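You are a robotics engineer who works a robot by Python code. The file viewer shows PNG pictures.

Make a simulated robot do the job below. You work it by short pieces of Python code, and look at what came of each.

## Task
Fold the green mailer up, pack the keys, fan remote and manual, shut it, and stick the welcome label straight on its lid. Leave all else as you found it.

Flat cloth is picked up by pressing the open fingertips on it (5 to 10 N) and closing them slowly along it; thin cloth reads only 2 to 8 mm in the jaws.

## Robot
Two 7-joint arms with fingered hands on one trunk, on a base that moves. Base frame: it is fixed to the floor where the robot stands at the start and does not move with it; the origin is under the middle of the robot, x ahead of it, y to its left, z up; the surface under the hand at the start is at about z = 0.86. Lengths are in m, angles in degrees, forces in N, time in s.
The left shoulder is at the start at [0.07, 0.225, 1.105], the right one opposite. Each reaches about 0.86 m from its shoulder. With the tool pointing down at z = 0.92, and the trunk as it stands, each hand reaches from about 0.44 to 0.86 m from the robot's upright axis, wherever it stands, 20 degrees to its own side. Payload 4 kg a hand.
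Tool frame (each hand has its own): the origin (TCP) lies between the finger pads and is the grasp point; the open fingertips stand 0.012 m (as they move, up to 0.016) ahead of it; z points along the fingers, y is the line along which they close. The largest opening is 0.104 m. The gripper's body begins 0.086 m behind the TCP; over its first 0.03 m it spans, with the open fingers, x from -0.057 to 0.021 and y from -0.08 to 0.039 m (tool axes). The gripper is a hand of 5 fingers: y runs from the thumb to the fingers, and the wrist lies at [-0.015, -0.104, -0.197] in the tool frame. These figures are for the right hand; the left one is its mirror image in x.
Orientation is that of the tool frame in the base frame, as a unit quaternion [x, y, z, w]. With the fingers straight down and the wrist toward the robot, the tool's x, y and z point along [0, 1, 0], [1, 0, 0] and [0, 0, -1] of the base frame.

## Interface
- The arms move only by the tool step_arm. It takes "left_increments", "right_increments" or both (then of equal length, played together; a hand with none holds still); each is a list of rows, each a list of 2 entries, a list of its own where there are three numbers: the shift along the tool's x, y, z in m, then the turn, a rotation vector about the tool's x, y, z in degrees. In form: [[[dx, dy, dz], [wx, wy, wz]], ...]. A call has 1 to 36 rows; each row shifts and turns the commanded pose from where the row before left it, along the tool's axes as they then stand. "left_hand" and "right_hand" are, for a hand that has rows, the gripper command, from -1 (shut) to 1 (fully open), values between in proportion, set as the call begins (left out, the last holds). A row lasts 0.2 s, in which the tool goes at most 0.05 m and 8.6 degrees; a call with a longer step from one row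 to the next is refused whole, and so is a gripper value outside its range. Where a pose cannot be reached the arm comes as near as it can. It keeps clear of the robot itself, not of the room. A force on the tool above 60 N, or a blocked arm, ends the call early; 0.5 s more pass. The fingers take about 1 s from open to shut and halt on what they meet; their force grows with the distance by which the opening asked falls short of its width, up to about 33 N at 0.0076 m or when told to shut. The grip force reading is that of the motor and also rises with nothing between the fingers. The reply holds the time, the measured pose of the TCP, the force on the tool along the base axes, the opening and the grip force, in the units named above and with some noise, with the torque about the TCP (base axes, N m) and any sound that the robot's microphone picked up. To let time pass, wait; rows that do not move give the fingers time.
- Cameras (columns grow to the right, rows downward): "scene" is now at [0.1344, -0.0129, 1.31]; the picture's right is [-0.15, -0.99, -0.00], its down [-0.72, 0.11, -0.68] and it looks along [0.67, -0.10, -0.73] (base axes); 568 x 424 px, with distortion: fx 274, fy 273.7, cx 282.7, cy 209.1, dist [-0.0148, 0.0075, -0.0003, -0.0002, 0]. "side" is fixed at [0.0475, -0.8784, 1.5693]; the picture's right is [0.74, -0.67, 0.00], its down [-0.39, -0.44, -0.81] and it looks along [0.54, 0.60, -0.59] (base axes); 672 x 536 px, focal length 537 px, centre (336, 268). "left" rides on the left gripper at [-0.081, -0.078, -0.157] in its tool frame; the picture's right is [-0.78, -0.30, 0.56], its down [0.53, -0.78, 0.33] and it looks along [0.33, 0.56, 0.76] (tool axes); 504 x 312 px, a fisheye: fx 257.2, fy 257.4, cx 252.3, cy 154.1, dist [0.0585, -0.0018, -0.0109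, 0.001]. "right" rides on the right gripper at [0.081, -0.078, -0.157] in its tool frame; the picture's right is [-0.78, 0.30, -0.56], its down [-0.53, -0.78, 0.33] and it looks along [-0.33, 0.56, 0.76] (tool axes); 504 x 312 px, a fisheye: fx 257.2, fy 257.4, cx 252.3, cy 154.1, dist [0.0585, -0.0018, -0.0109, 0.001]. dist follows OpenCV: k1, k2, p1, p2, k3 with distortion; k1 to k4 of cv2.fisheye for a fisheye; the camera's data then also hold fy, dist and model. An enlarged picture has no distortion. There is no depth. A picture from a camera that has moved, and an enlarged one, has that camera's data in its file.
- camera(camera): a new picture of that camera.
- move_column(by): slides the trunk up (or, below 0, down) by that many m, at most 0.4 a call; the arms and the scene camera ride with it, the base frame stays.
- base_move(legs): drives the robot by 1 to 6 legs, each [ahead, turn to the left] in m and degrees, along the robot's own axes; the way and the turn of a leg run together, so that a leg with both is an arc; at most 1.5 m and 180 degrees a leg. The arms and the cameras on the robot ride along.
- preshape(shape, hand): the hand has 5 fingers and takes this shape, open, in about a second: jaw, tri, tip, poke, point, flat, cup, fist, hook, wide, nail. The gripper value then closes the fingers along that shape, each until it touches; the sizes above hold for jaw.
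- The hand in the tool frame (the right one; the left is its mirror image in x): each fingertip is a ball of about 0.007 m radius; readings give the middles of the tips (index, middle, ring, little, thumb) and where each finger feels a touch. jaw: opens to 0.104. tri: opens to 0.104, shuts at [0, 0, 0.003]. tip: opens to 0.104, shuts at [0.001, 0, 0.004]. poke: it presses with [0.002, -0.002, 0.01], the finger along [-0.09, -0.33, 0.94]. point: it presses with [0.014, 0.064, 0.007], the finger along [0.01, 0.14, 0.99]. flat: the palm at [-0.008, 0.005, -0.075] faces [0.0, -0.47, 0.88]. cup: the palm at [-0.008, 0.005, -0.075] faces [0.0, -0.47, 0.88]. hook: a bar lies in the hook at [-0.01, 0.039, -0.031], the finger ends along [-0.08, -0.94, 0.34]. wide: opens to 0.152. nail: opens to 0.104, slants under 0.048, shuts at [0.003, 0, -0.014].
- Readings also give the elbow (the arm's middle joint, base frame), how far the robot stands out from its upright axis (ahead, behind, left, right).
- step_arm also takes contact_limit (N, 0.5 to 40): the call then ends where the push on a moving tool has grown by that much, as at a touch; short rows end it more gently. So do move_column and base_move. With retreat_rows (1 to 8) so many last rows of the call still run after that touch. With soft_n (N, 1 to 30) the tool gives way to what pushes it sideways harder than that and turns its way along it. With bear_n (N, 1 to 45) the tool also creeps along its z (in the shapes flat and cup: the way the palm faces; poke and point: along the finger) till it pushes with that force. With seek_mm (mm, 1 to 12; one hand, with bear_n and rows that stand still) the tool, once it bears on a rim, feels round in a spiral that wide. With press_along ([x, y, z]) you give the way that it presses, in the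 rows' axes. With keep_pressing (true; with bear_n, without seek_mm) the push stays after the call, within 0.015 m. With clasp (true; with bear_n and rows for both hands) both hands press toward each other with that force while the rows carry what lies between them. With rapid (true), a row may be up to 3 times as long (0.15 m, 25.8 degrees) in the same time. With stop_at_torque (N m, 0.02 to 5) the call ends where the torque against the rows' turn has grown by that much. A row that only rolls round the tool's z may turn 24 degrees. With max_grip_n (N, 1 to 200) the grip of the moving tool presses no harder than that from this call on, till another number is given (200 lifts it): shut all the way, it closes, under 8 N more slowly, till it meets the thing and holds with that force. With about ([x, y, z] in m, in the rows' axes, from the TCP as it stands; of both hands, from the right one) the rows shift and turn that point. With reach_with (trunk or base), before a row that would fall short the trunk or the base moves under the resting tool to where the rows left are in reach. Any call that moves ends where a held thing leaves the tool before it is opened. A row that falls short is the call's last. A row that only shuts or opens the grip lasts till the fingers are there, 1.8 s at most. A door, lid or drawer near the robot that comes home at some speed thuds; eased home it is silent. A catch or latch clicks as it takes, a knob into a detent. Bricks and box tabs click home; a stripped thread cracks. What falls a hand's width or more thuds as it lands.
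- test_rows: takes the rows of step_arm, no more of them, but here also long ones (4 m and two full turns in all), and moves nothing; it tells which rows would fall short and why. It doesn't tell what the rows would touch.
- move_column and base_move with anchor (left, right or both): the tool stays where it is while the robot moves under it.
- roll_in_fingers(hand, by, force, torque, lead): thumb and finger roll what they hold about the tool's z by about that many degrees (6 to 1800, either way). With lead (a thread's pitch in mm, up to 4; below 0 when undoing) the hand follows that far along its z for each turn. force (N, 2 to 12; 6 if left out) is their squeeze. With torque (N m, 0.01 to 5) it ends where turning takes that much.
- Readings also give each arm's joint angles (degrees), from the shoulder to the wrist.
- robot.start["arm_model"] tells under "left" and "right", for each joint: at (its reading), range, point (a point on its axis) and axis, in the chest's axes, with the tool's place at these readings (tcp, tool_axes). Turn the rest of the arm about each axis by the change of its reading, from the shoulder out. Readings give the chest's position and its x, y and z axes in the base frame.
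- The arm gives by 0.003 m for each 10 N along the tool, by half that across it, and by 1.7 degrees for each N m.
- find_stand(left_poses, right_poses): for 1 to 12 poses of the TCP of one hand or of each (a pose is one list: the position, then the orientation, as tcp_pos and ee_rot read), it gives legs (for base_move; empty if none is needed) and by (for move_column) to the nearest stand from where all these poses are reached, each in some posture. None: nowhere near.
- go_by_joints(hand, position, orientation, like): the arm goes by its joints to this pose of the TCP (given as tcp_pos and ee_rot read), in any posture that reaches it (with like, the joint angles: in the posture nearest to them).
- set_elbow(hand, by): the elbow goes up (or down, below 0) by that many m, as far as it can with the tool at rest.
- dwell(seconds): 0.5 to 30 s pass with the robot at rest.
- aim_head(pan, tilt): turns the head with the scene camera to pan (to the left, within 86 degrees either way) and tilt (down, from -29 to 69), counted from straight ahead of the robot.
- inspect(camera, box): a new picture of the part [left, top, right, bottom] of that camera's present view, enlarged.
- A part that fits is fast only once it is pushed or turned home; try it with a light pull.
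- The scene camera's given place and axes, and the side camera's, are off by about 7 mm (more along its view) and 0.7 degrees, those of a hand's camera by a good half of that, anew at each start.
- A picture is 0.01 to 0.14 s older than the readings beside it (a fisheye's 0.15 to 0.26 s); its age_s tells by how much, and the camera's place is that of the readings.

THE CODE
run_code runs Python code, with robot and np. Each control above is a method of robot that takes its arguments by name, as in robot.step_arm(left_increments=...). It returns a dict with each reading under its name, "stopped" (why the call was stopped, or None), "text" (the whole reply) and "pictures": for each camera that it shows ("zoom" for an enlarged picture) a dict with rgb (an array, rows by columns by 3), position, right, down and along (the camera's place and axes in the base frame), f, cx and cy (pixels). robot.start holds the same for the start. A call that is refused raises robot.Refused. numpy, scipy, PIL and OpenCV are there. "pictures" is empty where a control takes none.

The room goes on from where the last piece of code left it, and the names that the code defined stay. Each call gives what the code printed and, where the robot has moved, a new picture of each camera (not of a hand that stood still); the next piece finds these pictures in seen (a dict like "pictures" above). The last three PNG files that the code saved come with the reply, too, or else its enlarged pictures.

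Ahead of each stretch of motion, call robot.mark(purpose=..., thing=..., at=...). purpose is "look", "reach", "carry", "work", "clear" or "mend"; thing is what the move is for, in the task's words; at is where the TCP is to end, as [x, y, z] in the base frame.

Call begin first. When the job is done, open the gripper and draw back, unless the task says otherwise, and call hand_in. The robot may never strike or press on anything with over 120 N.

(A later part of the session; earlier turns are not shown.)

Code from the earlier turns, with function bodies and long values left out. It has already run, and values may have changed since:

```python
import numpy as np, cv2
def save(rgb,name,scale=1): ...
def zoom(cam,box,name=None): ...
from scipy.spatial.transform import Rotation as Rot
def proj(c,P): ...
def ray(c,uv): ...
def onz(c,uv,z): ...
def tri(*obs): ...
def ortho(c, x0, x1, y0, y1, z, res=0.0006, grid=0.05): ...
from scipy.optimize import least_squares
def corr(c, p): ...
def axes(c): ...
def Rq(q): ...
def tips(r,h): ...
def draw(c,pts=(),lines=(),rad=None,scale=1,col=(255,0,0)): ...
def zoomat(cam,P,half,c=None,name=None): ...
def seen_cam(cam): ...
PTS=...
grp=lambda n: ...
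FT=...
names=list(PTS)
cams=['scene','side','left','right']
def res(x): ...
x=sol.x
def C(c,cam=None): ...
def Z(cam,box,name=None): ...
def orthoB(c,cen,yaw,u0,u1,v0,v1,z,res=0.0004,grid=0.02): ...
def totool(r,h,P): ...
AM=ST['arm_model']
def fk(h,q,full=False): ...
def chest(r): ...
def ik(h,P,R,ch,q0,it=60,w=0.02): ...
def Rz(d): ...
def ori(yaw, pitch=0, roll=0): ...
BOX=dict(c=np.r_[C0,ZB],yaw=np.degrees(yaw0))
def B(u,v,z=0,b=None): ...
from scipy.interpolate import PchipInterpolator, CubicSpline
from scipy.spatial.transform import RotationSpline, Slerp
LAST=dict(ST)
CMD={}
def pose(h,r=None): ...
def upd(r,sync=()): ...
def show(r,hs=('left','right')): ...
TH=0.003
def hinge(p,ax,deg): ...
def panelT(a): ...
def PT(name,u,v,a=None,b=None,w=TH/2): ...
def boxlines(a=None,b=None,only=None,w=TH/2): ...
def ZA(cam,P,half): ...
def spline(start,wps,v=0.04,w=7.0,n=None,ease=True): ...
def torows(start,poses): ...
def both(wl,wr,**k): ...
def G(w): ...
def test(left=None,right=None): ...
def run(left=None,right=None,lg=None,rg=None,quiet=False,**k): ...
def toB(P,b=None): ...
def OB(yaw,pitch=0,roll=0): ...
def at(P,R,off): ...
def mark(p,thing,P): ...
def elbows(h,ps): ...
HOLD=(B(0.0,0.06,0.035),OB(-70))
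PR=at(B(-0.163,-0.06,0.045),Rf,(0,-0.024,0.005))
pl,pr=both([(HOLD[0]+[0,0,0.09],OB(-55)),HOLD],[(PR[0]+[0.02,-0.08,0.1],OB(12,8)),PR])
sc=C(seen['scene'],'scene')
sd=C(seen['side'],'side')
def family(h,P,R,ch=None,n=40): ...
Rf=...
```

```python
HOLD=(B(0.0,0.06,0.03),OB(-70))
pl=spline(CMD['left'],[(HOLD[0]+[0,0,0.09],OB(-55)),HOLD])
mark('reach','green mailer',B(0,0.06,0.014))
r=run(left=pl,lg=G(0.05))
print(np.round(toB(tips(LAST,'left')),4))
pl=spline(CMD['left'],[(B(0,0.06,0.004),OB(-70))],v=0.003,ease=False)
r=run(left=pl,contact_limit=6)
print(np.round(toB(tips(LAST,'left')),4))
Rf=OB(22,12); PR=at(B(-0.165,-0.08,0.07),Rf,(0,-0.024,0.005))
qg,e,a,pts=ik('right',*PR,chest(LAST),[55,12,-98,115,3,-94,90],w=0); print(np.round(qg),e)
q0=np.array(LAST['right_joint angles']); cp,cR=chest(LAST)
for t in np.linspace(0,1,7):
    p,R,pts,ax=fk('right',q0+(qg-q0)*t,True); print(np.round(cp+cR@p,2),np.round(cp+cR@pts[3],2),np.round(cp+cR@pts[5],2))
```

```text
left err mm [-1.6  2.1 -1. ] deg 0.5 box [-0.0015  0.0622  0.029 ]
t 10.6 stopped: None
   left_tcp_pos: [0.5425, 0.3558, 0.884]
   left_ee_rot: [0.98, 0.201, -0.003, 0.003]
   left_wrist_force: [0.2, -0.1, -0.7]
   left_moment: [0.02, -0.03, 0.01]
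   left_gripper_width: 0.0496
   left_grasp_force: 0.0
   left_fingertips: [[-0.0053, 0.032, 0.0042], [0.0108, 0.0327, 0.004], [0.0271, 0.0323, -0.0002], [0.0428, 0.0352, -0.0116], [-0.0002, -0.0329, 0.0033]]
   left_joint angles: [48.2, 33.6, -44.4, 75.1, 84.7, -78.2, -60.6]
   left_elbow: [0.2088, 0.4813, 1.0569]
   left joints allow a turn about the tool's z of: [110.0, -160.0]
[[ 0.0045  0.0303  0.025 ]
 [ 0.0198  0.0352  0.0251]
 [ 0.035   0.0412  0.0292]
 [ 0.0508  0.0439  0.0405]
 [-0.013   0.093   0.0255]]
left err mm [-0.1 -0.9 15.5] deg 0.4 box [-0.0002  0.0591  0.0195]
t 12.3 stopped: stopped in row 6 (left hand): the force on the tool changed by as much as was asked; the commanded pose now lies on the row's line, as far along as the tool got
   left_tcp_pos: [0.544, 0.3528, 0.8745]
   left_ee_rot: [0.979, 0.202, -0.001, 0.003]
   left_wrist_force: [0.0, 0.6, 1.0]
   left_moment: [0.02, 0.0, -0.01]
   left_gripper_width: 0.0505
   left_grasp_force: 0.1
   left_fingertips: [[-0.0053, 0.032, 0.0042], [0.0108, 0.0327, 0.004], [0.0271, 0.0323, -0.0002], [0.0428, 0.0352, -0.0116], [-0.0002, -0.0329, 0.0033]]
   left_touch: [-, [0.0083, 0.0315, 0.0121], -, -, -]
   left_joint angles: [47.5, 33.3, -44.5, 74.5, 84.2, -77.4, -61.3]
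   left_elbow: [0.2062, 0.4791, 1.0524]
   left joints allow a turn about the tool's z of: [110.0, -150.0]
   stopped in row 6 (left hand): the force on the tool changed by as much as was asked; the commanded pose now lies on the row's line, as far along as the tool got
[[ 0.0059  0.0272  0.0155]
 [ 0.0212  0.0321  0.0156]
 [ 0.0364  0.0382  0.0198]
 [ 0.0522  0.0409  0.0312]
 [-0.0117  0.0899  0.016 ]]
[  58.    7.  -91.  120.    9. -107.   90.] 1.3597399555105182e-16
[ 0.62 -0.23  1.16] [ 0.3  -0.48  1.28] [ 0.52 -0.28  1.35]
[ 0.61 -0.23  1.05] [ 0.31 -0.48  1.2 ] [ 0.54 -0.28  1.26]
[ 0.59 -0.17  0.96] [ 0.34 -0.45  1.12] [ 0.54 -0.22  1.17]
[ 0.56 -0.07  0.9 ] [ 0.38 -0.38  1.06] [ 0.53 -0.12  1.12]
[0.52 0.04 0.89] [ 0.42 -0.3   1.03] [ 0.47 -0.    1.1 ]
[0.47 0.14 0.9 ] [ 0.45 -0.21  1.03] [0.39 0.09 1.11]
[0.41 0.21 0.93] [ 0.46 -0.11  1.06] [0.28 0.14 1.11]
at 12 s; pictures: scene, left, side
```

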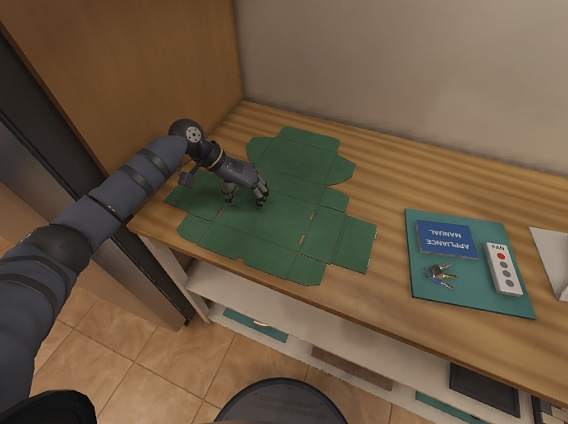

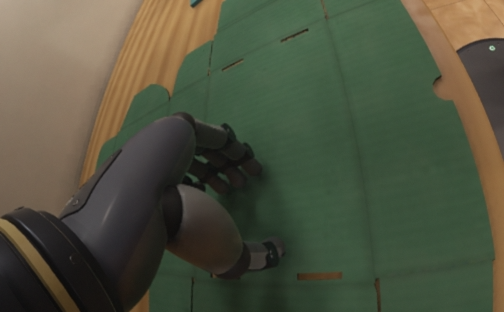

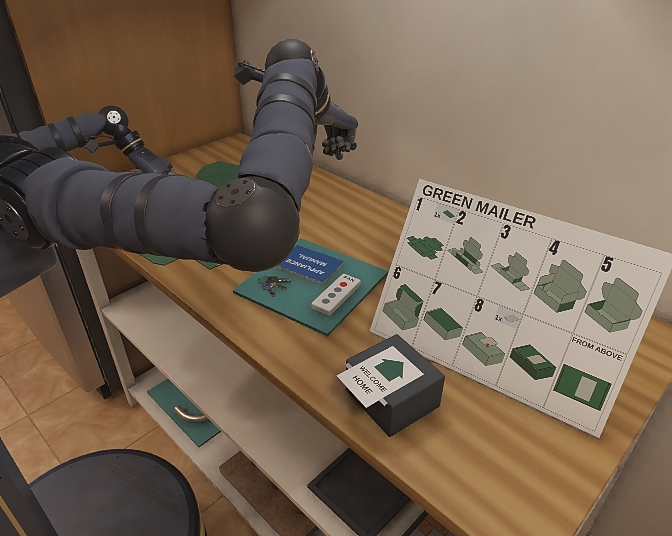

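```python
def ZR(cam,box):
    z=zoom(cam,box); z['cam']=cam; return z
TL2=tips(LAST,'left')
b1=ZR('left',[190,0,346,156]); b2=ZR('left',[220,156,376,312]); b3=ZR('scene',[200,160,296,232]); b4=ZR('left',[348,0,504,156])
im=lambda z:draw(C(z),TL2,lines=boxlines(w=TH),rad=.007)
save(np.hstack([im(b1),im(b2)]),'a.png'); save(np.hstack([b1['rgb'],b2['rgb'],b4['rgb']]),'b.png'); save(np.hstack([im(b3),b3['rgb']]),'c.png')
```

```text
at 12 s; pictures: a.png, b.png, c.png
```

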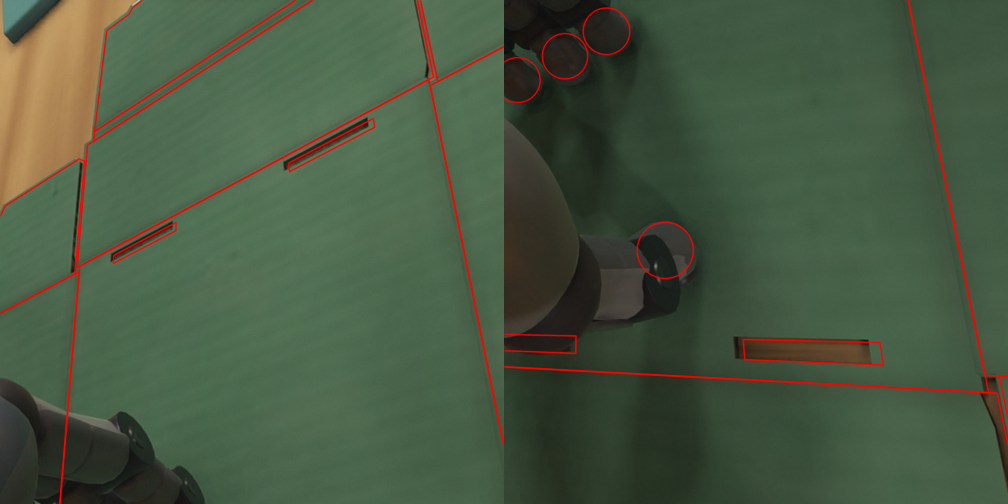

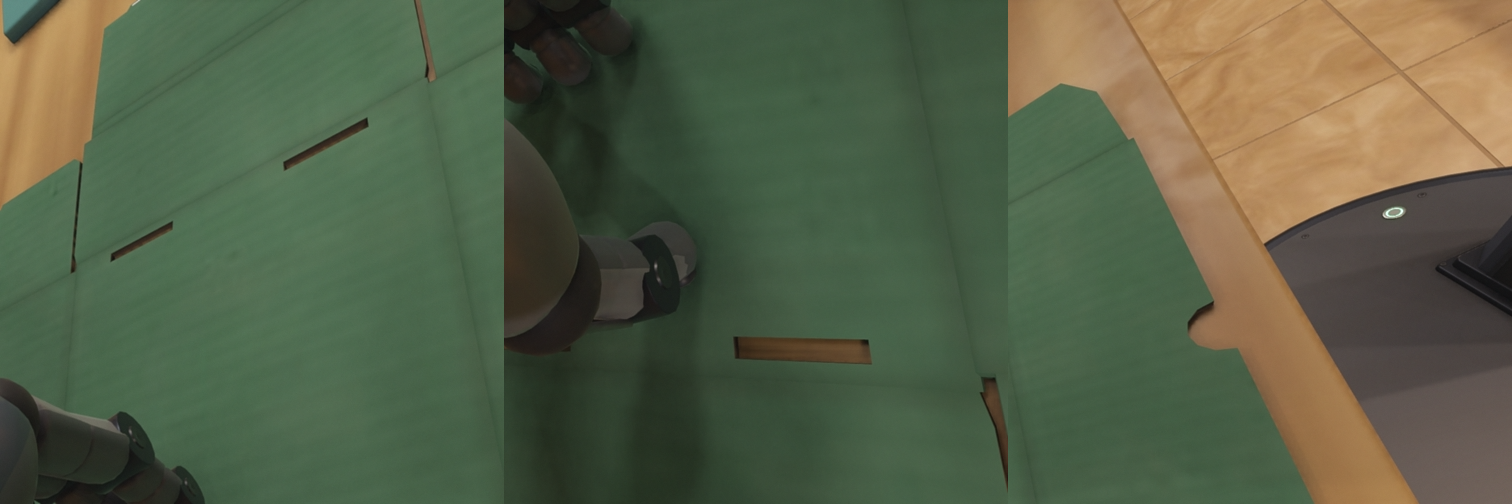

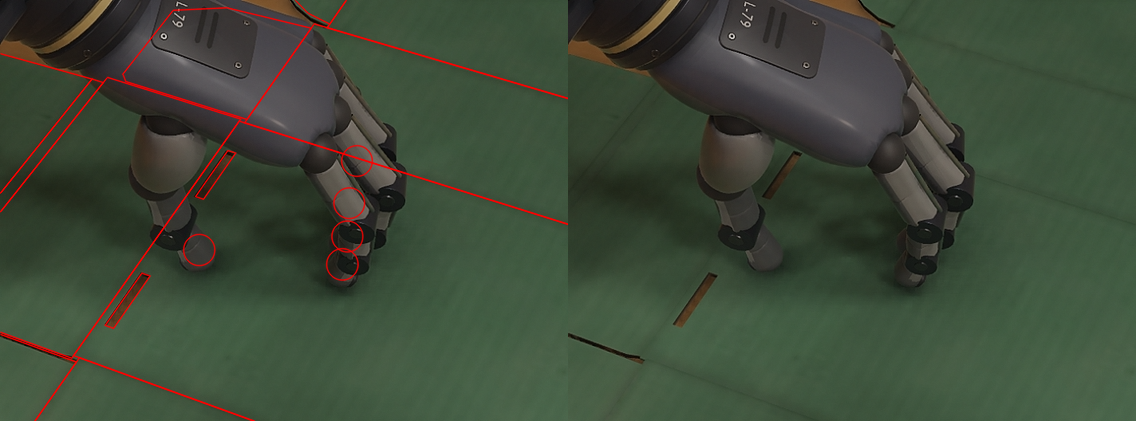

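```python
b5=ZR('scene',[170,170,400,300]); 
PTS['slotRn']+=[(b1,(326,143.5))]; PTS['slotRf']+=[(b1,(142,242))]; PTS['slotLn']+=[(b2,(299,350)),(b3,(127,299))]; PTS['slotLf']+=[(b3,(214,175))]
PTS['notchR']+=[(b4,(205,302))]
FT2=FT+[(b2,TL2[0],(105,32)),(b2,TL2[1],(63,60)),(b2,TL2[4],(164,252)),(b3,TL2[4],(196,255)),(b3,TL2[0],(341,272))]
def res(x):
    out=[]
    P={c:x[6*i:6*i+6] for i,c in enumerate(cams)}
    for c in cams:
        s=1 if c in('scene','side') else .55
        out+=list(P[c][:3]/(np.array([.004,.004,.006])*s))+list(P[c][3:]/np.radians(.45*s))
    for i,n in enumerate(names):
        X=np.r_[x[28+2*i:30+2*i],x[24+grp(n)]]
        for c,uv in PTS[n]: out+=list((proj(corr(c,P[c['cam']]),X)[0]-uv)/(3 if any(c is k for k in(b1,b2,b3,b4)) else 1.5))
    for c,X,uv in FT2: out+=list((proj(corr(c,P[c['cam']]),X+np.array([0,0,-x[27]]))[0]-uv)/4)
    out.append(x[27]/0.004); out.append((x[24]-0.8624)/0.001)
    return np.array(out)
sol=least_squares(res,x,loss='soft_l1'); x=sol.x
CAL={c:x[6*i:6*i+6] for i,c in enumerate(cams)}
for c in cams: print(c,np.round(CAL[c][:3]*1000,1),np.round(np.degrees(CAL[c][3:]),2))
print(np.round(x[24:28],4), np.round(np.sqrt(np.mean(sol.fun**2)),2)); print(np.round(sol.fun[24:],1))
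PP={n:x[28+2*i:30+2*i] for i,n in enumerate(names)}
sl=np.array([PP[k] for k in('slotRn','slotRf','slotLn','slotLf')]); C0=sl.mean(0)
dv=(sl[2]+sl[3]-sl[0]-sl[1])/2; du=(sl[1]+sl[3]-sl[0]-sl[2])/2; print(C0,np.degrees(np.arctan2(-dv[0],dv[1])),np.linalg.norm(dv),np.linalg.norm(du))
```

```text
scene [ 0.8 -5.9  3.9] [-0.25 -0.06 -0.05]
side [ 3.2  0.1 -1.9] [-0.2   0.36  0.17]
left [-0.4 -2.6 -0.1] [ 0.15 -0.56  0.  ]
right [ 3.3 -2.1 -3.6] [-0.02 -0.01  0.34]
[0.8615 0.8664 0.8782 0.0028] 0.55
[ 0.3 -0.2 -0.  -0.2 -0.4  0.   0.1 -0.7 -0.   0.3  0.  -0.1 -0.   0.1
 -0.2 -0.2 -0.2 -0.3  0.3  0.4 -0.4  0.5 -0.  -0.1 -0.3 -0.  -0.1  0.2
  0.1  0.3 -0.2 -0.  -0.2 -0.1 -0.6  0.4  0.1  0.1 -0.3  0.1  0.1  0.3
  0.1  0.3  0.1 -0.1 -0.  -0.   1.   0.5  0.1  0.2 -1.4  0.1 -0.  -0.
  0.1  0.9  0.1 -0.9  0.  -0.6  0.5  0.1 -0.1 -0.3  0.4 -0.2 -0.1  0.4
 -0.2 -0.3  0.3 -0.1  1.   0.1 -1.3 -0.  -0.1  0.5  0.4  1.3  0.3 -0.2
 -0.2 -0.6  0.4 -0.4 -0.   0.5  0.1 -0.2  0.   0.2 -0.8 -0.4  0.6 -0.5
  0.1  1.8 -0.6 -0.2  0.5 -0.4  0.4 -0.4  0.1  0.   0.3 -0.4 -0.1  0.2
 -0.5 -0.7  0.1 -0.5 -0.2 -0.5 -0.4  0.6 -0.   0.3 -0.6 -0.3 -0.1 -0.6
  0.9  1.   1.3  0.1  0.7 -0.4  1.1  0.8  0.4  0.2  0.7 -0.9]
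[0.54701015 0.29382296] 3.1580535393913847 0.224362567408338 0.0813506208536499
at 12 s; pictures: 053_zoom.png
```

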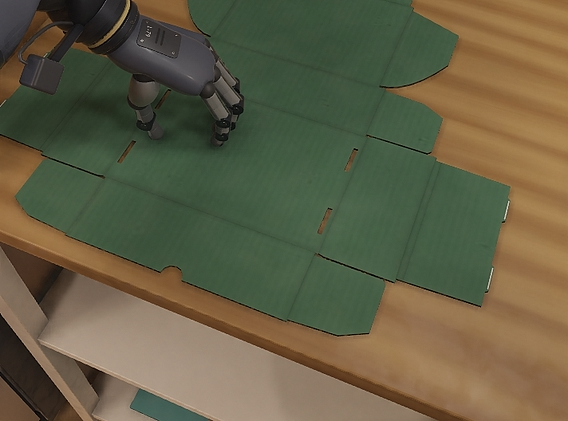

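```python
ZB=0.859; BOX=dict(c=np.r_[C0,ZB],yaw=3.15)
mark('work','green mailer',pose('left')[0])
r=run(left=[CMD['left']]*3,bear_n=10,keep_pressing=True)
Rf=OB(22,12); PR=at(B(-0.15,-0.10,0.13),Rf,(0,-0.024,0.005))
qg,e,a,pts=ik('right',*PR,chest(LAST),[62,12,-98,120,3,-98,95],w=0); print(np.round(qg),e)
q0=np.array(LAST['right_joint angles']); cp,cR=chest(LAST); zm=9
for t in np.linspace(0,1,9):
    p,R,pts,ax=fk('right',q0+(qg-q0)*t,True); zm=min(zm,(cp+cR@p)[2]); print(np.round(cp+cR@p,2),np.round(cp+cR@pts[3],2),np.round(cp+cR@pts[5],2))
def Q(R): return [float(a) for a in Rot.from_matrix(R).as_quat()]
def gj(h,P,R,like):
    r=upd(robot.go_by_joints(hand=h,position=[float(a) for a in P],orientation=Q(R),like=[float(a) for a in like])); CMD[h]=(np.array(P),R)
    if np.linalg.norm(pose(h)[0]-P)>0.005: CMD[h]=pose(h)
    print('err',np.round((pose(h)[0]-P)*1000,1)); show(r,(h,)); return r
if zm>0.935:
    mark('reach','green mailer',B(-0.135,-0.08,0.01))
    r=gj('right',*PR,qg)
```

```text
left err mm [ 0.7  0.  -0.3] deg 0.3 box [0.0009 0.059  0.0152]
t 13.4 stopped: None
   left_tcp_pos: [0.5447, 0.3528, 0.8742]
   left_ee_rot: [0.979, 0.202, -0.002, 0.001]
   left_wrist_force: [-0.1, 1.3, 10.6]
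   left_mean force: [-0.66, 0.24, 8.18]
   left_still pressing with: 10
   left_moment: [0.22, 0.13, -0.05]
   left_gripper_width: 0.0505
   left_grasp_force: 0.1
   left_fingertips: [[-0.0053, 0.032, 0.0042], [0.0108, 0.0309, 0.0035], [0.0271, 0.0323, -0.0002], [0.0428, 0.0352, -0.0116], [-0.0006, -0.0341, 0.003]]
   left_touch: [-, [0.0085, 0.0306, 0.0117], -, -, [-0.0036, -0.0376, 0.0124]]
   left_joint angles: [47.6, 33.0, -44.6, 74.2, 83.9, -77.3, -61.3]
   left_elbow: [0.2094, 0.4804, 1.0521]
   left joints allow a turn about the tool's z of: [110.0, -150.0]
[  67.   10.  -85.  126.   20. -111.   90.] 2.618455766672135e-16
[ 0.61 -0.23  1.16] [ 0.3  -0.48  1.28] [ 0.52 -0.28  1.35]
[ 0.61 -0.23  1.09] [ 0.31 -0.48  1.22] [ 0.53 -0.28  1.29]
[ 0.6  -0.2   1.02] [ 0.33 -0.47  1.16] [ 0.54 -0.25  1.23]
[ 0.58 -0.14  0.98] [ 0.36 -0.43  1.11] [ 0.54 -0.19  1.19]
[ 0.56 -0.06  0.95] [ 0.39 -0.39  1.07] [ 0.52 -0.12  1.17]
[0.54 0.01 0.95] [ 0.42 -0.33  1.06] [ 0.49 -0.04  1.16]
[0.5  0.09 0.96] [ 0.45 -0.26  1.06] [0.44 0.03 1.17]
[0.46 0.15 0.98] [ 0.48 -0.19  1.07] [0.37 0.09 1.17]
[0.42 0.2  1.  ] [ 0.48 -0.12  1.1 ] [0.3  0.12 1.17]
err [-0.4 -0.3  0.1]
t 17.6 stopped: None
   right_tcp_pos: [0.4226, 0.195, 0.999]
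   right_ee_rot: [0.535, 0.838, 0.09, 0.053]
   right_wrist_force: [0.4, -0.8, 0.4]
   right_moment: [-0.01, -0.01, -0.01]
   right_gripper_width: 0.1038
   right_grasp_force: 0.0
   right_fingertips: [[0.0014, 0.0581, 0.0016], [-0.0086, -0.0044, -0.0464], [-0.025, -0.0078, -0.0549], [-0.0372, -0.0085, -0.0612], [-0.0001, -0.06, 0.0024]]
   right_joint angles: [64.8, 9.7, -84.5, 126.4, 18.8, -111.3, 88.5]
   right_elbow: [0.484, -0.1227, 1.0973]
at 18 s; pictures: scene, right, side
```

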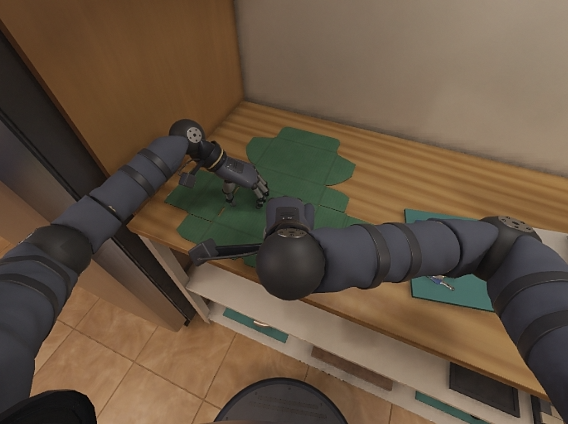

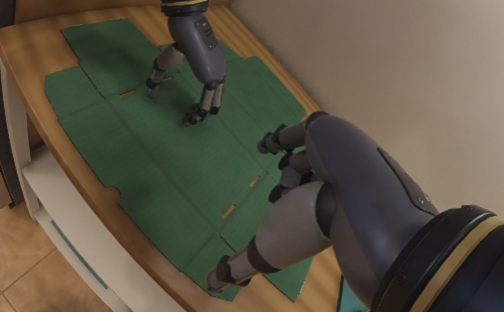

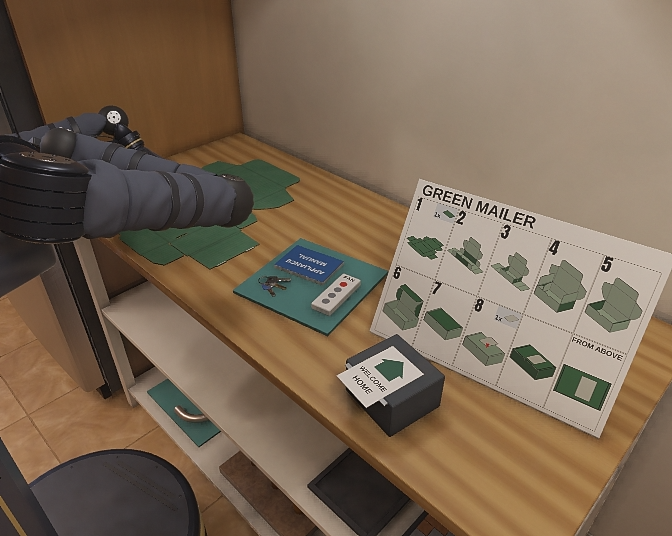

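```python
PR=at(B(-0.160,-0.085,0.028),Rf,(0,-0.022,0.0))
pr=spline(CMD['right'],[PR],v=0.03); test(right=pr)
r=run(right=pr,rg=G(0.038))
T=tips(LAST,'right'); print(np.round(toB(T),4))
za=ZA('left',T[[0,4]].mean(0),50); zb=ZA('right',T[[0,4]].mean(0),60); zc=ZA('side',T[[0,4]].mean(0),56)
save(np.hstack([za['rgb'],draw(za,T,rad=.007)]),'a.png'); save(np.hstack([zb['rgb'],draw(zb,T,rad=.007,lines=boxlines(w=TH))]),'b.png'); save(zc['rgb'],'c.png')
```

```text
every row is in reach
right fingertips at the last pose, as now bent (base frame): [[0.463, 0.235, 0.901], [0.403, 0.195, 0.937], [0.405, 0.179, 0.944], [0.409, 0.167, 0.949], [0.359, 0.185, 0.877]]
right err mm [ 1.4  0.2 -1.6] deg 0.4 box [-0.1386 -0.0768  0.031 ]
t 19.3 stopped: None
   right_tcp_pos: [0.4128, 0.2095, 0.89]
   right_ee_rot: [0.535, 0.838, 0.089, 0.054]
   right_wrist_force: [0.6, 0.0, 0.9]
   right_moment: [-0.01, -0.02, 0.0]
   right_gripper_width: 0.0365
   right_grasp_force: 0.0
   right_fingertips: [[0.0011, 0.0229, -0.0144], [-0.0086, -0.0044, -0.0464], [-0.025, -0.0078, -0.0549], [-0.0362, -0.0083, -0.0622], [0.0018, -0.0265, -0.0146]]
   right_joint angles: [57.1, 9.2, -97.3, 116.9, 6.6, -101.0, 94.5]
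   right_elbow: [0.4603, -0.1236, 1.0512]
   right joints allow a turn about the tool's z of: [20.0, -90.0]
[[-0.121  -0.0687  0.0498]
 [-0.1483 -0.0902  0.0754]
 [-0.1469 -0.1073  0.083 ]
 [-0.1446 -0.1185  0.09  ]
 [-0.1662 -0.0859  0.0398]]
at 19 s; pictures: scene, right, side, a.png, b.png, c.png
```

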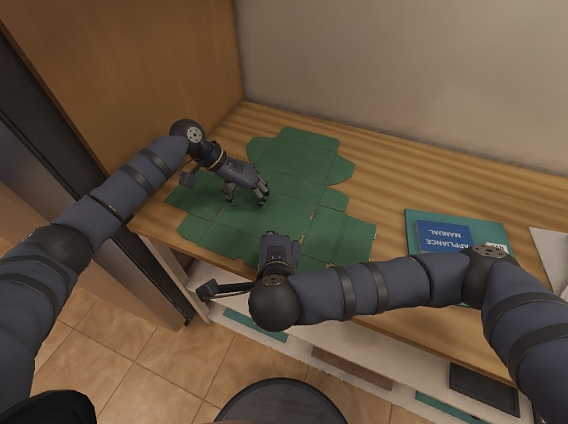

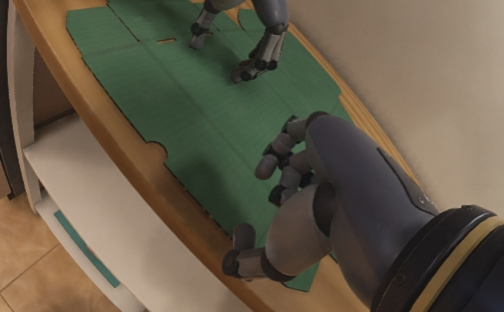

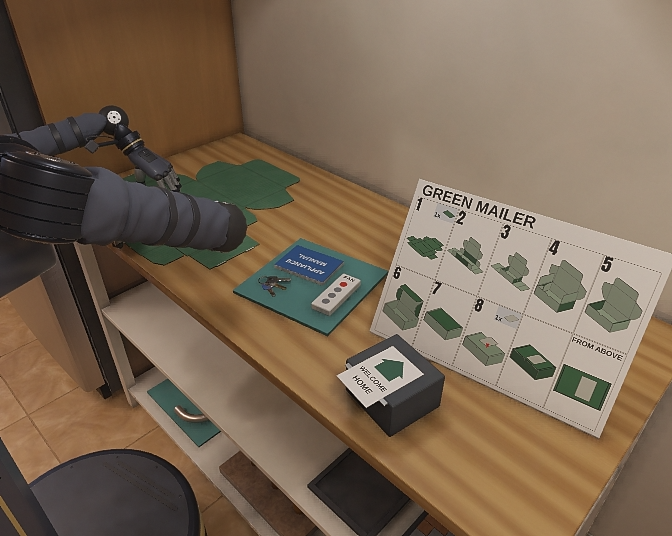

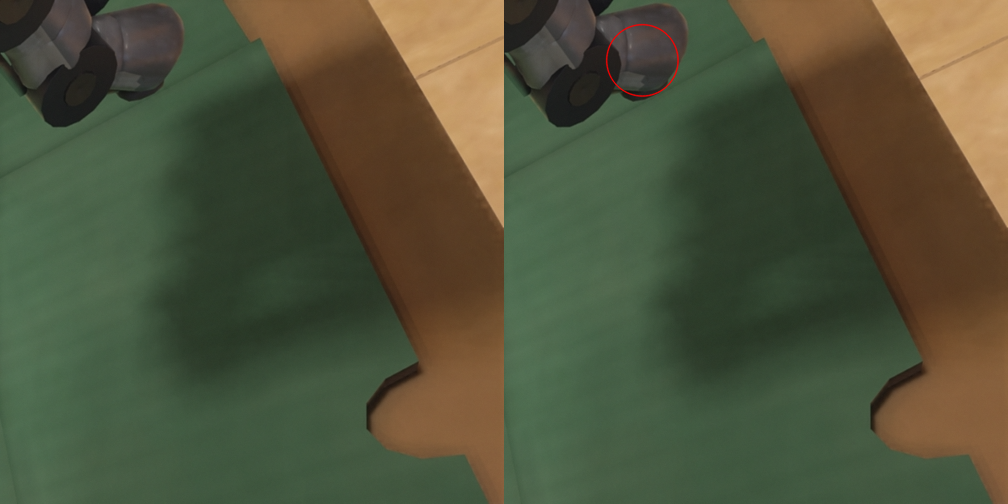

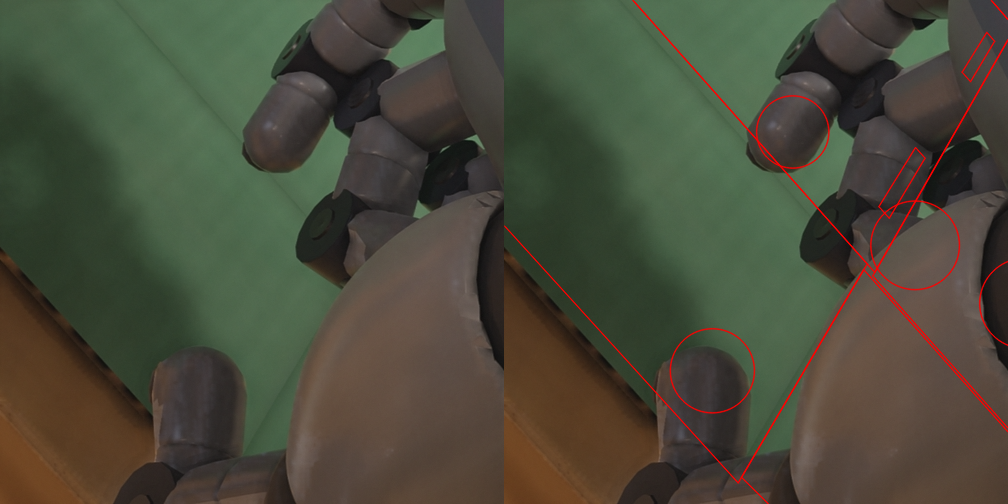

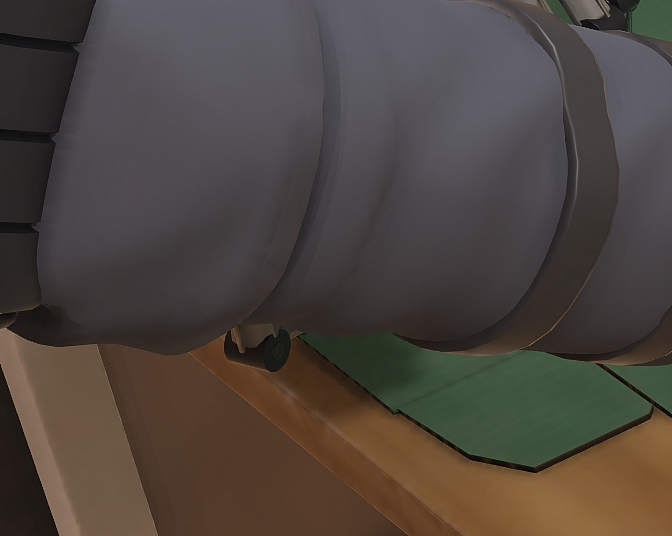

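```python
zb=ZA('right',T[4]+[-.008,0,0],42); zb2=ZA('right',T[0],42); za=ZA('left',T[0],42); zs_=ZA('scene',T[0],48)
def br(a,g=1.8): return np.clip(255*(np.asarray(a)/255.)**(1/g),0,255).astype(np.uint8)
save(np.hstack([br(zb['rgb']),br(zb2['rgb'])]),'a.png'); save(np.hstack([br(za['rgb'])]),'b.png'); save(br(zs_['rgb']),'c.png')
print(proj(zb,T[4]),proj(zb2,T[0]),proj(za,T[0]))
```

```text
[[292.19718104 198.41419119]] [[253.04272519 252.77133604]] [[259.22425201  -0.91446408]]
at 19 s; pictures: a.png, b.png, c.png
```

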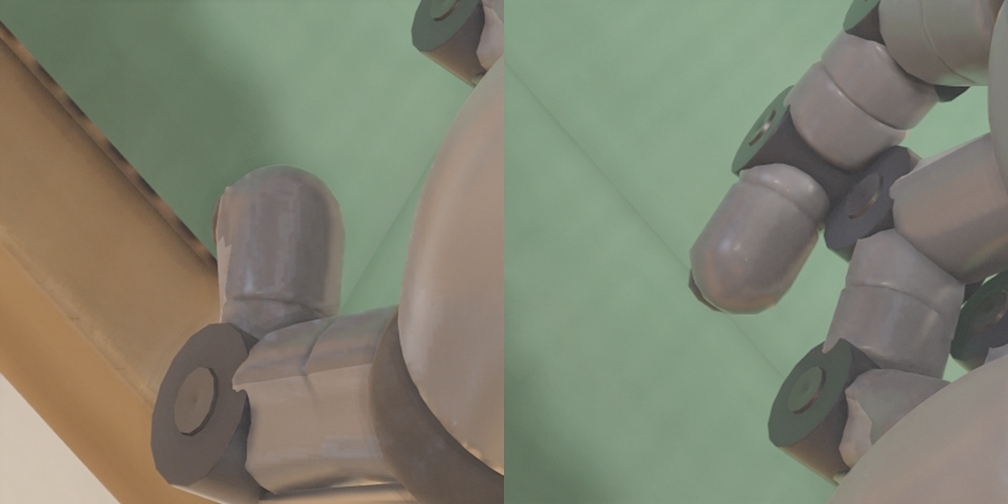

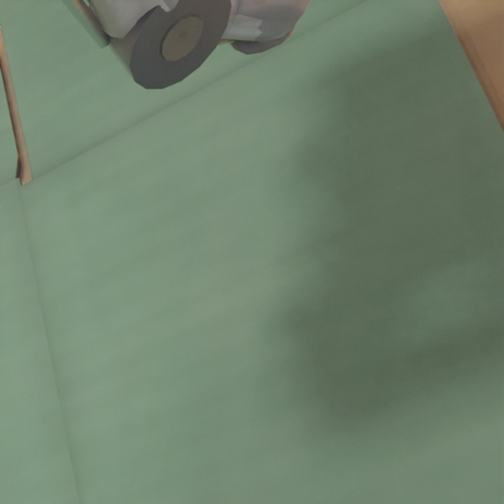

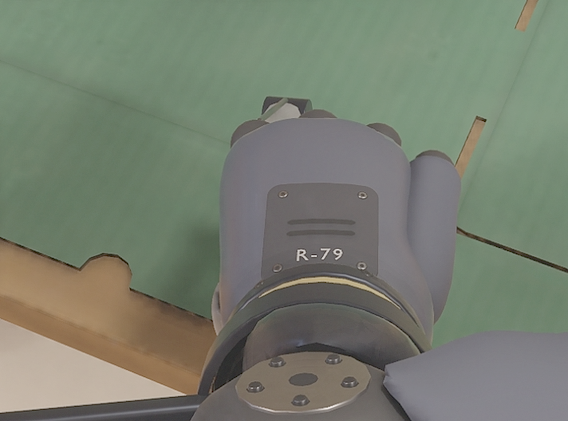

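```python
p,e=tri((zc,(256,347)),(zb,(222,408))); print(totool(LAST,'right',p),e,toB(p))
def onplane(c,uv,P0,n):
    o,d=ray(c,uv); return o+d*((np.array(P0)-o)@n)/(d@n)
P,R=pose('right')
for nm,c,uv,x0_ in[('thumb ball',zb,(281,228),0.0015),('thumb base',zb,(280,315),0.001),('IP near face',zb,(195,400),0.009),('index ball',zb2,(240,262),0.001),('index base',zb2,(283,192),0.001),('DIP face',zb2,(260,127),0.008),('nail tip idx',zb2,(192,292),.001)]:
    print(nm,np.round(totool(LAST,'right',onplane(c,uv,P+R[:,0]*x0_,R[:,0])),4))
```

```text
[ 0.0026915  -0.05035697 -0.01733068] [0.0018, 0.0018] [-0.18871307 -0.09395081  0.03753921]
thumb ball [ 0.0015 -0.03   -0.0136]
thumb base [ 0.001  -0.0408 -0.019 ]
IP near face [ 0.009  -0.0532 -0.0212]
index ball [ 0.001   0.0225 -0.0116]
index base [ 0.001   0.032  -0.0169]
DIP face [ 0.008   0.0377 -0.0182]
nail tip idx [ 0.001   0.0211 -0.0011]
at 19 s; pictures: none, as the robot has not moved
```

```python
THN=np.array([0.0018,-0.0275,-0.0146])
Rf=OB(22,5)
pr=spline(CMD['right'],[at(B(-0.164,-0.085,0.0145),Rf,THN)],v=0.012)
r=run(right=pr,quiet=True)
r=run(right=[CMD['right']]*4,bear_n=3)
T=tips(LAST,'right'); print(np.round(toB(T),4))
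zb=ZA('right',T[4],45); za=ZA('left',T[4],50); zc=ZA('side',T[4],56)
save(np.hstack([br(zb['rgb']),br(za['rgb'])]),'a.png'); save(br(zc['rgb']),'c.png')
```

```text
right err mm [ 1.8  0.2 -5.8] deg 0.3 box [-0.135  -0.0758 -0.0034]
t 21.6 stopped: None
   right_tcp_pos: [0.4164, 0.2107, 0.8556]
   right_ee_rot: [0.536, 0.843, 0.035, 0.022]
   right_wrist_force: [0.5, -0.6, 0.2]
   right_mean force: [0.12, 0.07, -0.15]
   right_moment: [0.0, 0.02, -0.01]
   right_gripper_width: 0.037
   right_grasp_force: 0.0
   right_fingertips: [[0.0017, 0.0263, -0.0129], [-0.0086, -0.0044, -0.0464], [-0.025, -0.0078, -0.0549], [-0.0362, -0.0083, -0.0622], [0.0007, -0.0271, -0.0154]]
   right_joint angles: [54.8, 9.9, -95.2, 111.1, 11.8, -94.9, 91.8]
   right_elbow: [0.4543, -0.1324, 1.0419]
   right joints allow a turn about the tool's z of: [30.0, -80.0]
[[-0.1123 -0.0648  0.0116]
 [-0.1394 -0.0869  0.0425]
 [-0.137  -0.1036  0.0507]
 [-0.1339 -0.1144  0.0579]
 [-0.1615 -0.0857  0.0097]]
at 22 s; pictures: scene, right, side, a.png, c.png
```

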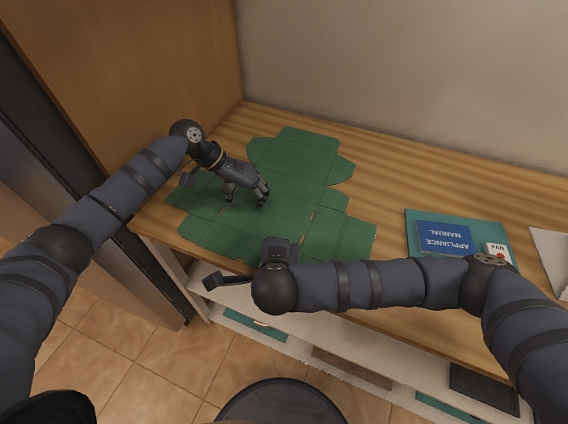

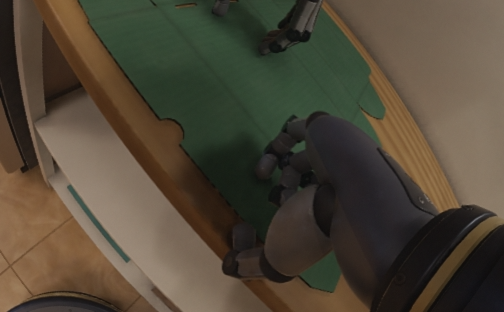

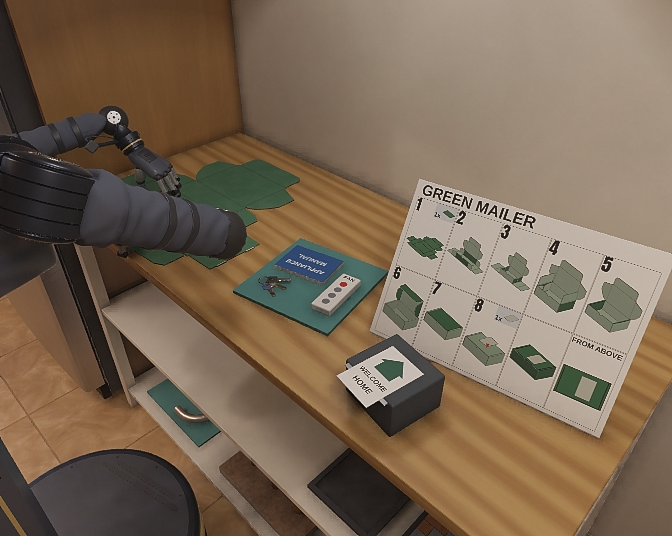

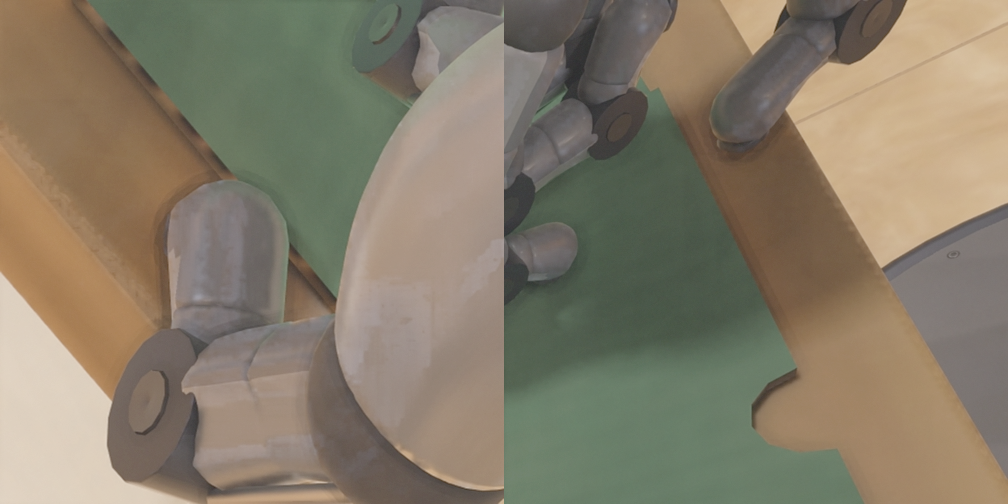

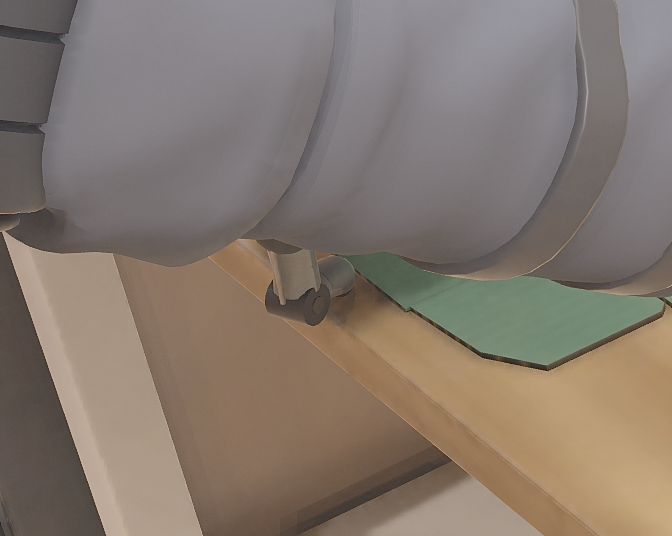

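```python
THN=np.array([0.0007,-0.0275,-0.0154])
P,R=CMD['right']; t0=P+R@THN
Rf=OB(22,9)
pr=spline(CMD['right'],[at(t0,Rf,THN)],n=2,ease=False); pr+= [pr[-1]]*4
r=run(right=pr,bear_n=3)
T=tips(LAST,'right'); print(np.round(toB(T),4))
zb=ZA('right',T[4],45); za=ZA('left',T[4],42); zc=ZA('side',T[4],56)
save(np.hstack([br(zb['rgb']),br(za['rgb'])]),'a.png'); save(br(zc['rgb']),'c.png')
```

```text
right err mm [-0.6 -1.1 -0.9] deg 0.4 box [-0.1348 -0.0765 -0.0021]
t 23.3 stopped: None
   right_tcp_pos: [0.4166, 0.21, 0.8569]
   right_ee_rot: [0.535, 0.841, 0.069, 0.044]
   right_wrist_force: [-0.5, -1.0, 3.4]
   right_mean force: [-0.31, -0.64, 3.7]
   right_moment: [-0.07, 0.11, 0.02]
   right_gripper_width: 0.0372
   right_grasp_force: 0.0
   right_fingertips: [[0.0017, 0.0263, -0.0129], [-0.0086, -0.0044, -0.0464], [-0.025, -0.0078, -0.0549], [-0.0362, -0.0083, -0.0622], [0.0007, -0.0271, -0.0154]]
   right_touch: [-, -, -, -, [-0.0033, -0.0286, -0.0064]]
   right_joint angles: [54.3, 9.9, -97.5, 112.0, 6.2, -95.8, 93.5]
   right_elbow: [0.4496, -0.1311, 1.0371]
   right joints allow a turn about the tool's z of: [30.0, -100.0]
[[-0.1133 -0.066   0.0149]
 [-0.1427 -0.0889  0.043 ]
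 [-0.1409 -0.1059  0.0508]
 [-0.1383 -0.1169  0.0579]
 [-0.1622 -0.0868  0.0087]]
at 23 s; pictures: scene, right, side, a.png, c.png
```

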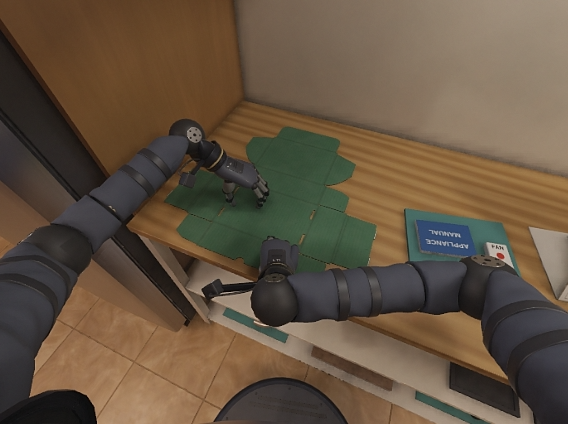

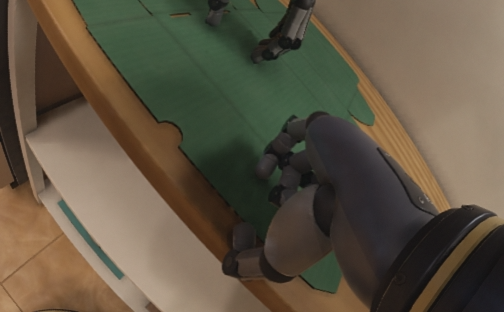

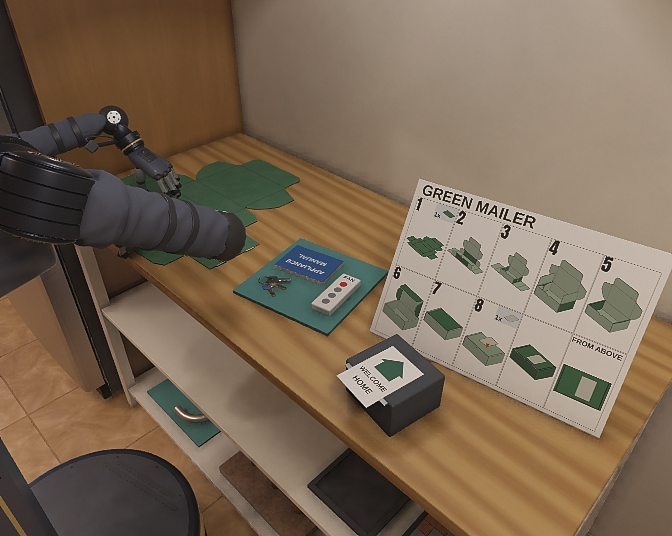

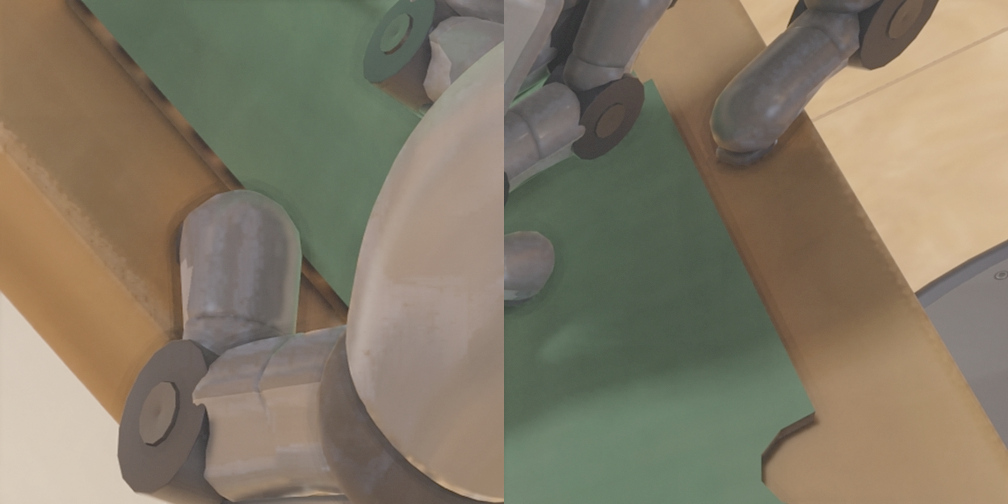

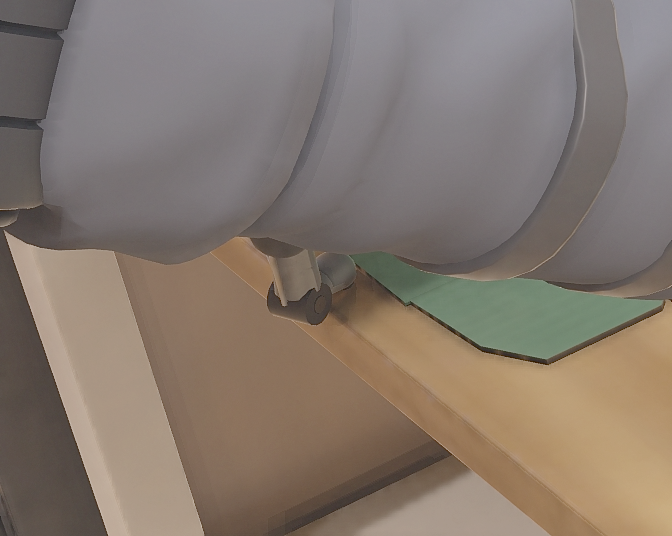

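```python
mark('work','green mailer',B(-0.03,-0.07,0.05))
P,R=CMD['right']; du=Rz(BOX['yaw'])@np.array([1,0,0.])
pr=[(P+du*0.002*k,R) for k in range(1,5)]; pr+=[pr[-1]]*2
r=run(right=pr,bear_n=3)
T=tips(LAST,'right'); print(np.round(toB(T),4)); print(LAST['left_wrist_force'])
zb=ZA('right',T[4],45); za=ZA('left',T[4],42); zc=ZA('side',T[4],56)
save(np.hstack([br(zb['rgb']),br(za['rgb'])]),'a.png'); save(br(zc['rgb']),'c.png')
```

```text
right err mm [-1.7  1.6  0.9] deg 0.2 box [-0.1284 -0.0749 -0.0012]
t 25.0 stopped: None
   right_tcp_pos: [0.4229, 0.212, 0.8578]
   right_ee_rot: [0.534, 0.841, 0.068, 0.043]
   right_wrist_force: [-2.6, 0.0, 1.0]
   right_mean force: [-3.02, 0.38, 2.18]
   right_moment: [0.01, 0.01, -0.04]
   right_gripper_width: 0.039
   right_grasp_force: 0.1
   right_fingertips: [[0.0017, 0.0263, -0.0129], [-0.0086, -0.0044, -0.0464], [-0.025, -0.0078, -0.0549], [-0.0362, -0.0083, -0.0622], [0.0023, -0.0277, -0.015]]
   right_touch: [-, -, -, -, [-0.0022, -0.0242, -0.0071]]
   right_joint angles: [54.7, 10.4, -96.9, 111.7, 6.8, -94.9, 92.9]
   right_elbow: [0.4516, -0.134, 1.0391]
   right joints allow a turn about the tool's z of: [30.0, -90.0]
[[-0.1069 -0.0644  0.0158]
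 [-0.1361 -0.0873  0.0439]
 [-0.1343 -0.1043  0.0517]
 [-0.1317 -0.1153  0.0589]
 [-0.1569 -0.0839  0.0092]]
[0.4, 1.3, 12.0]
at 25 s; pictures: scene, right, side, a.png, c.png
```

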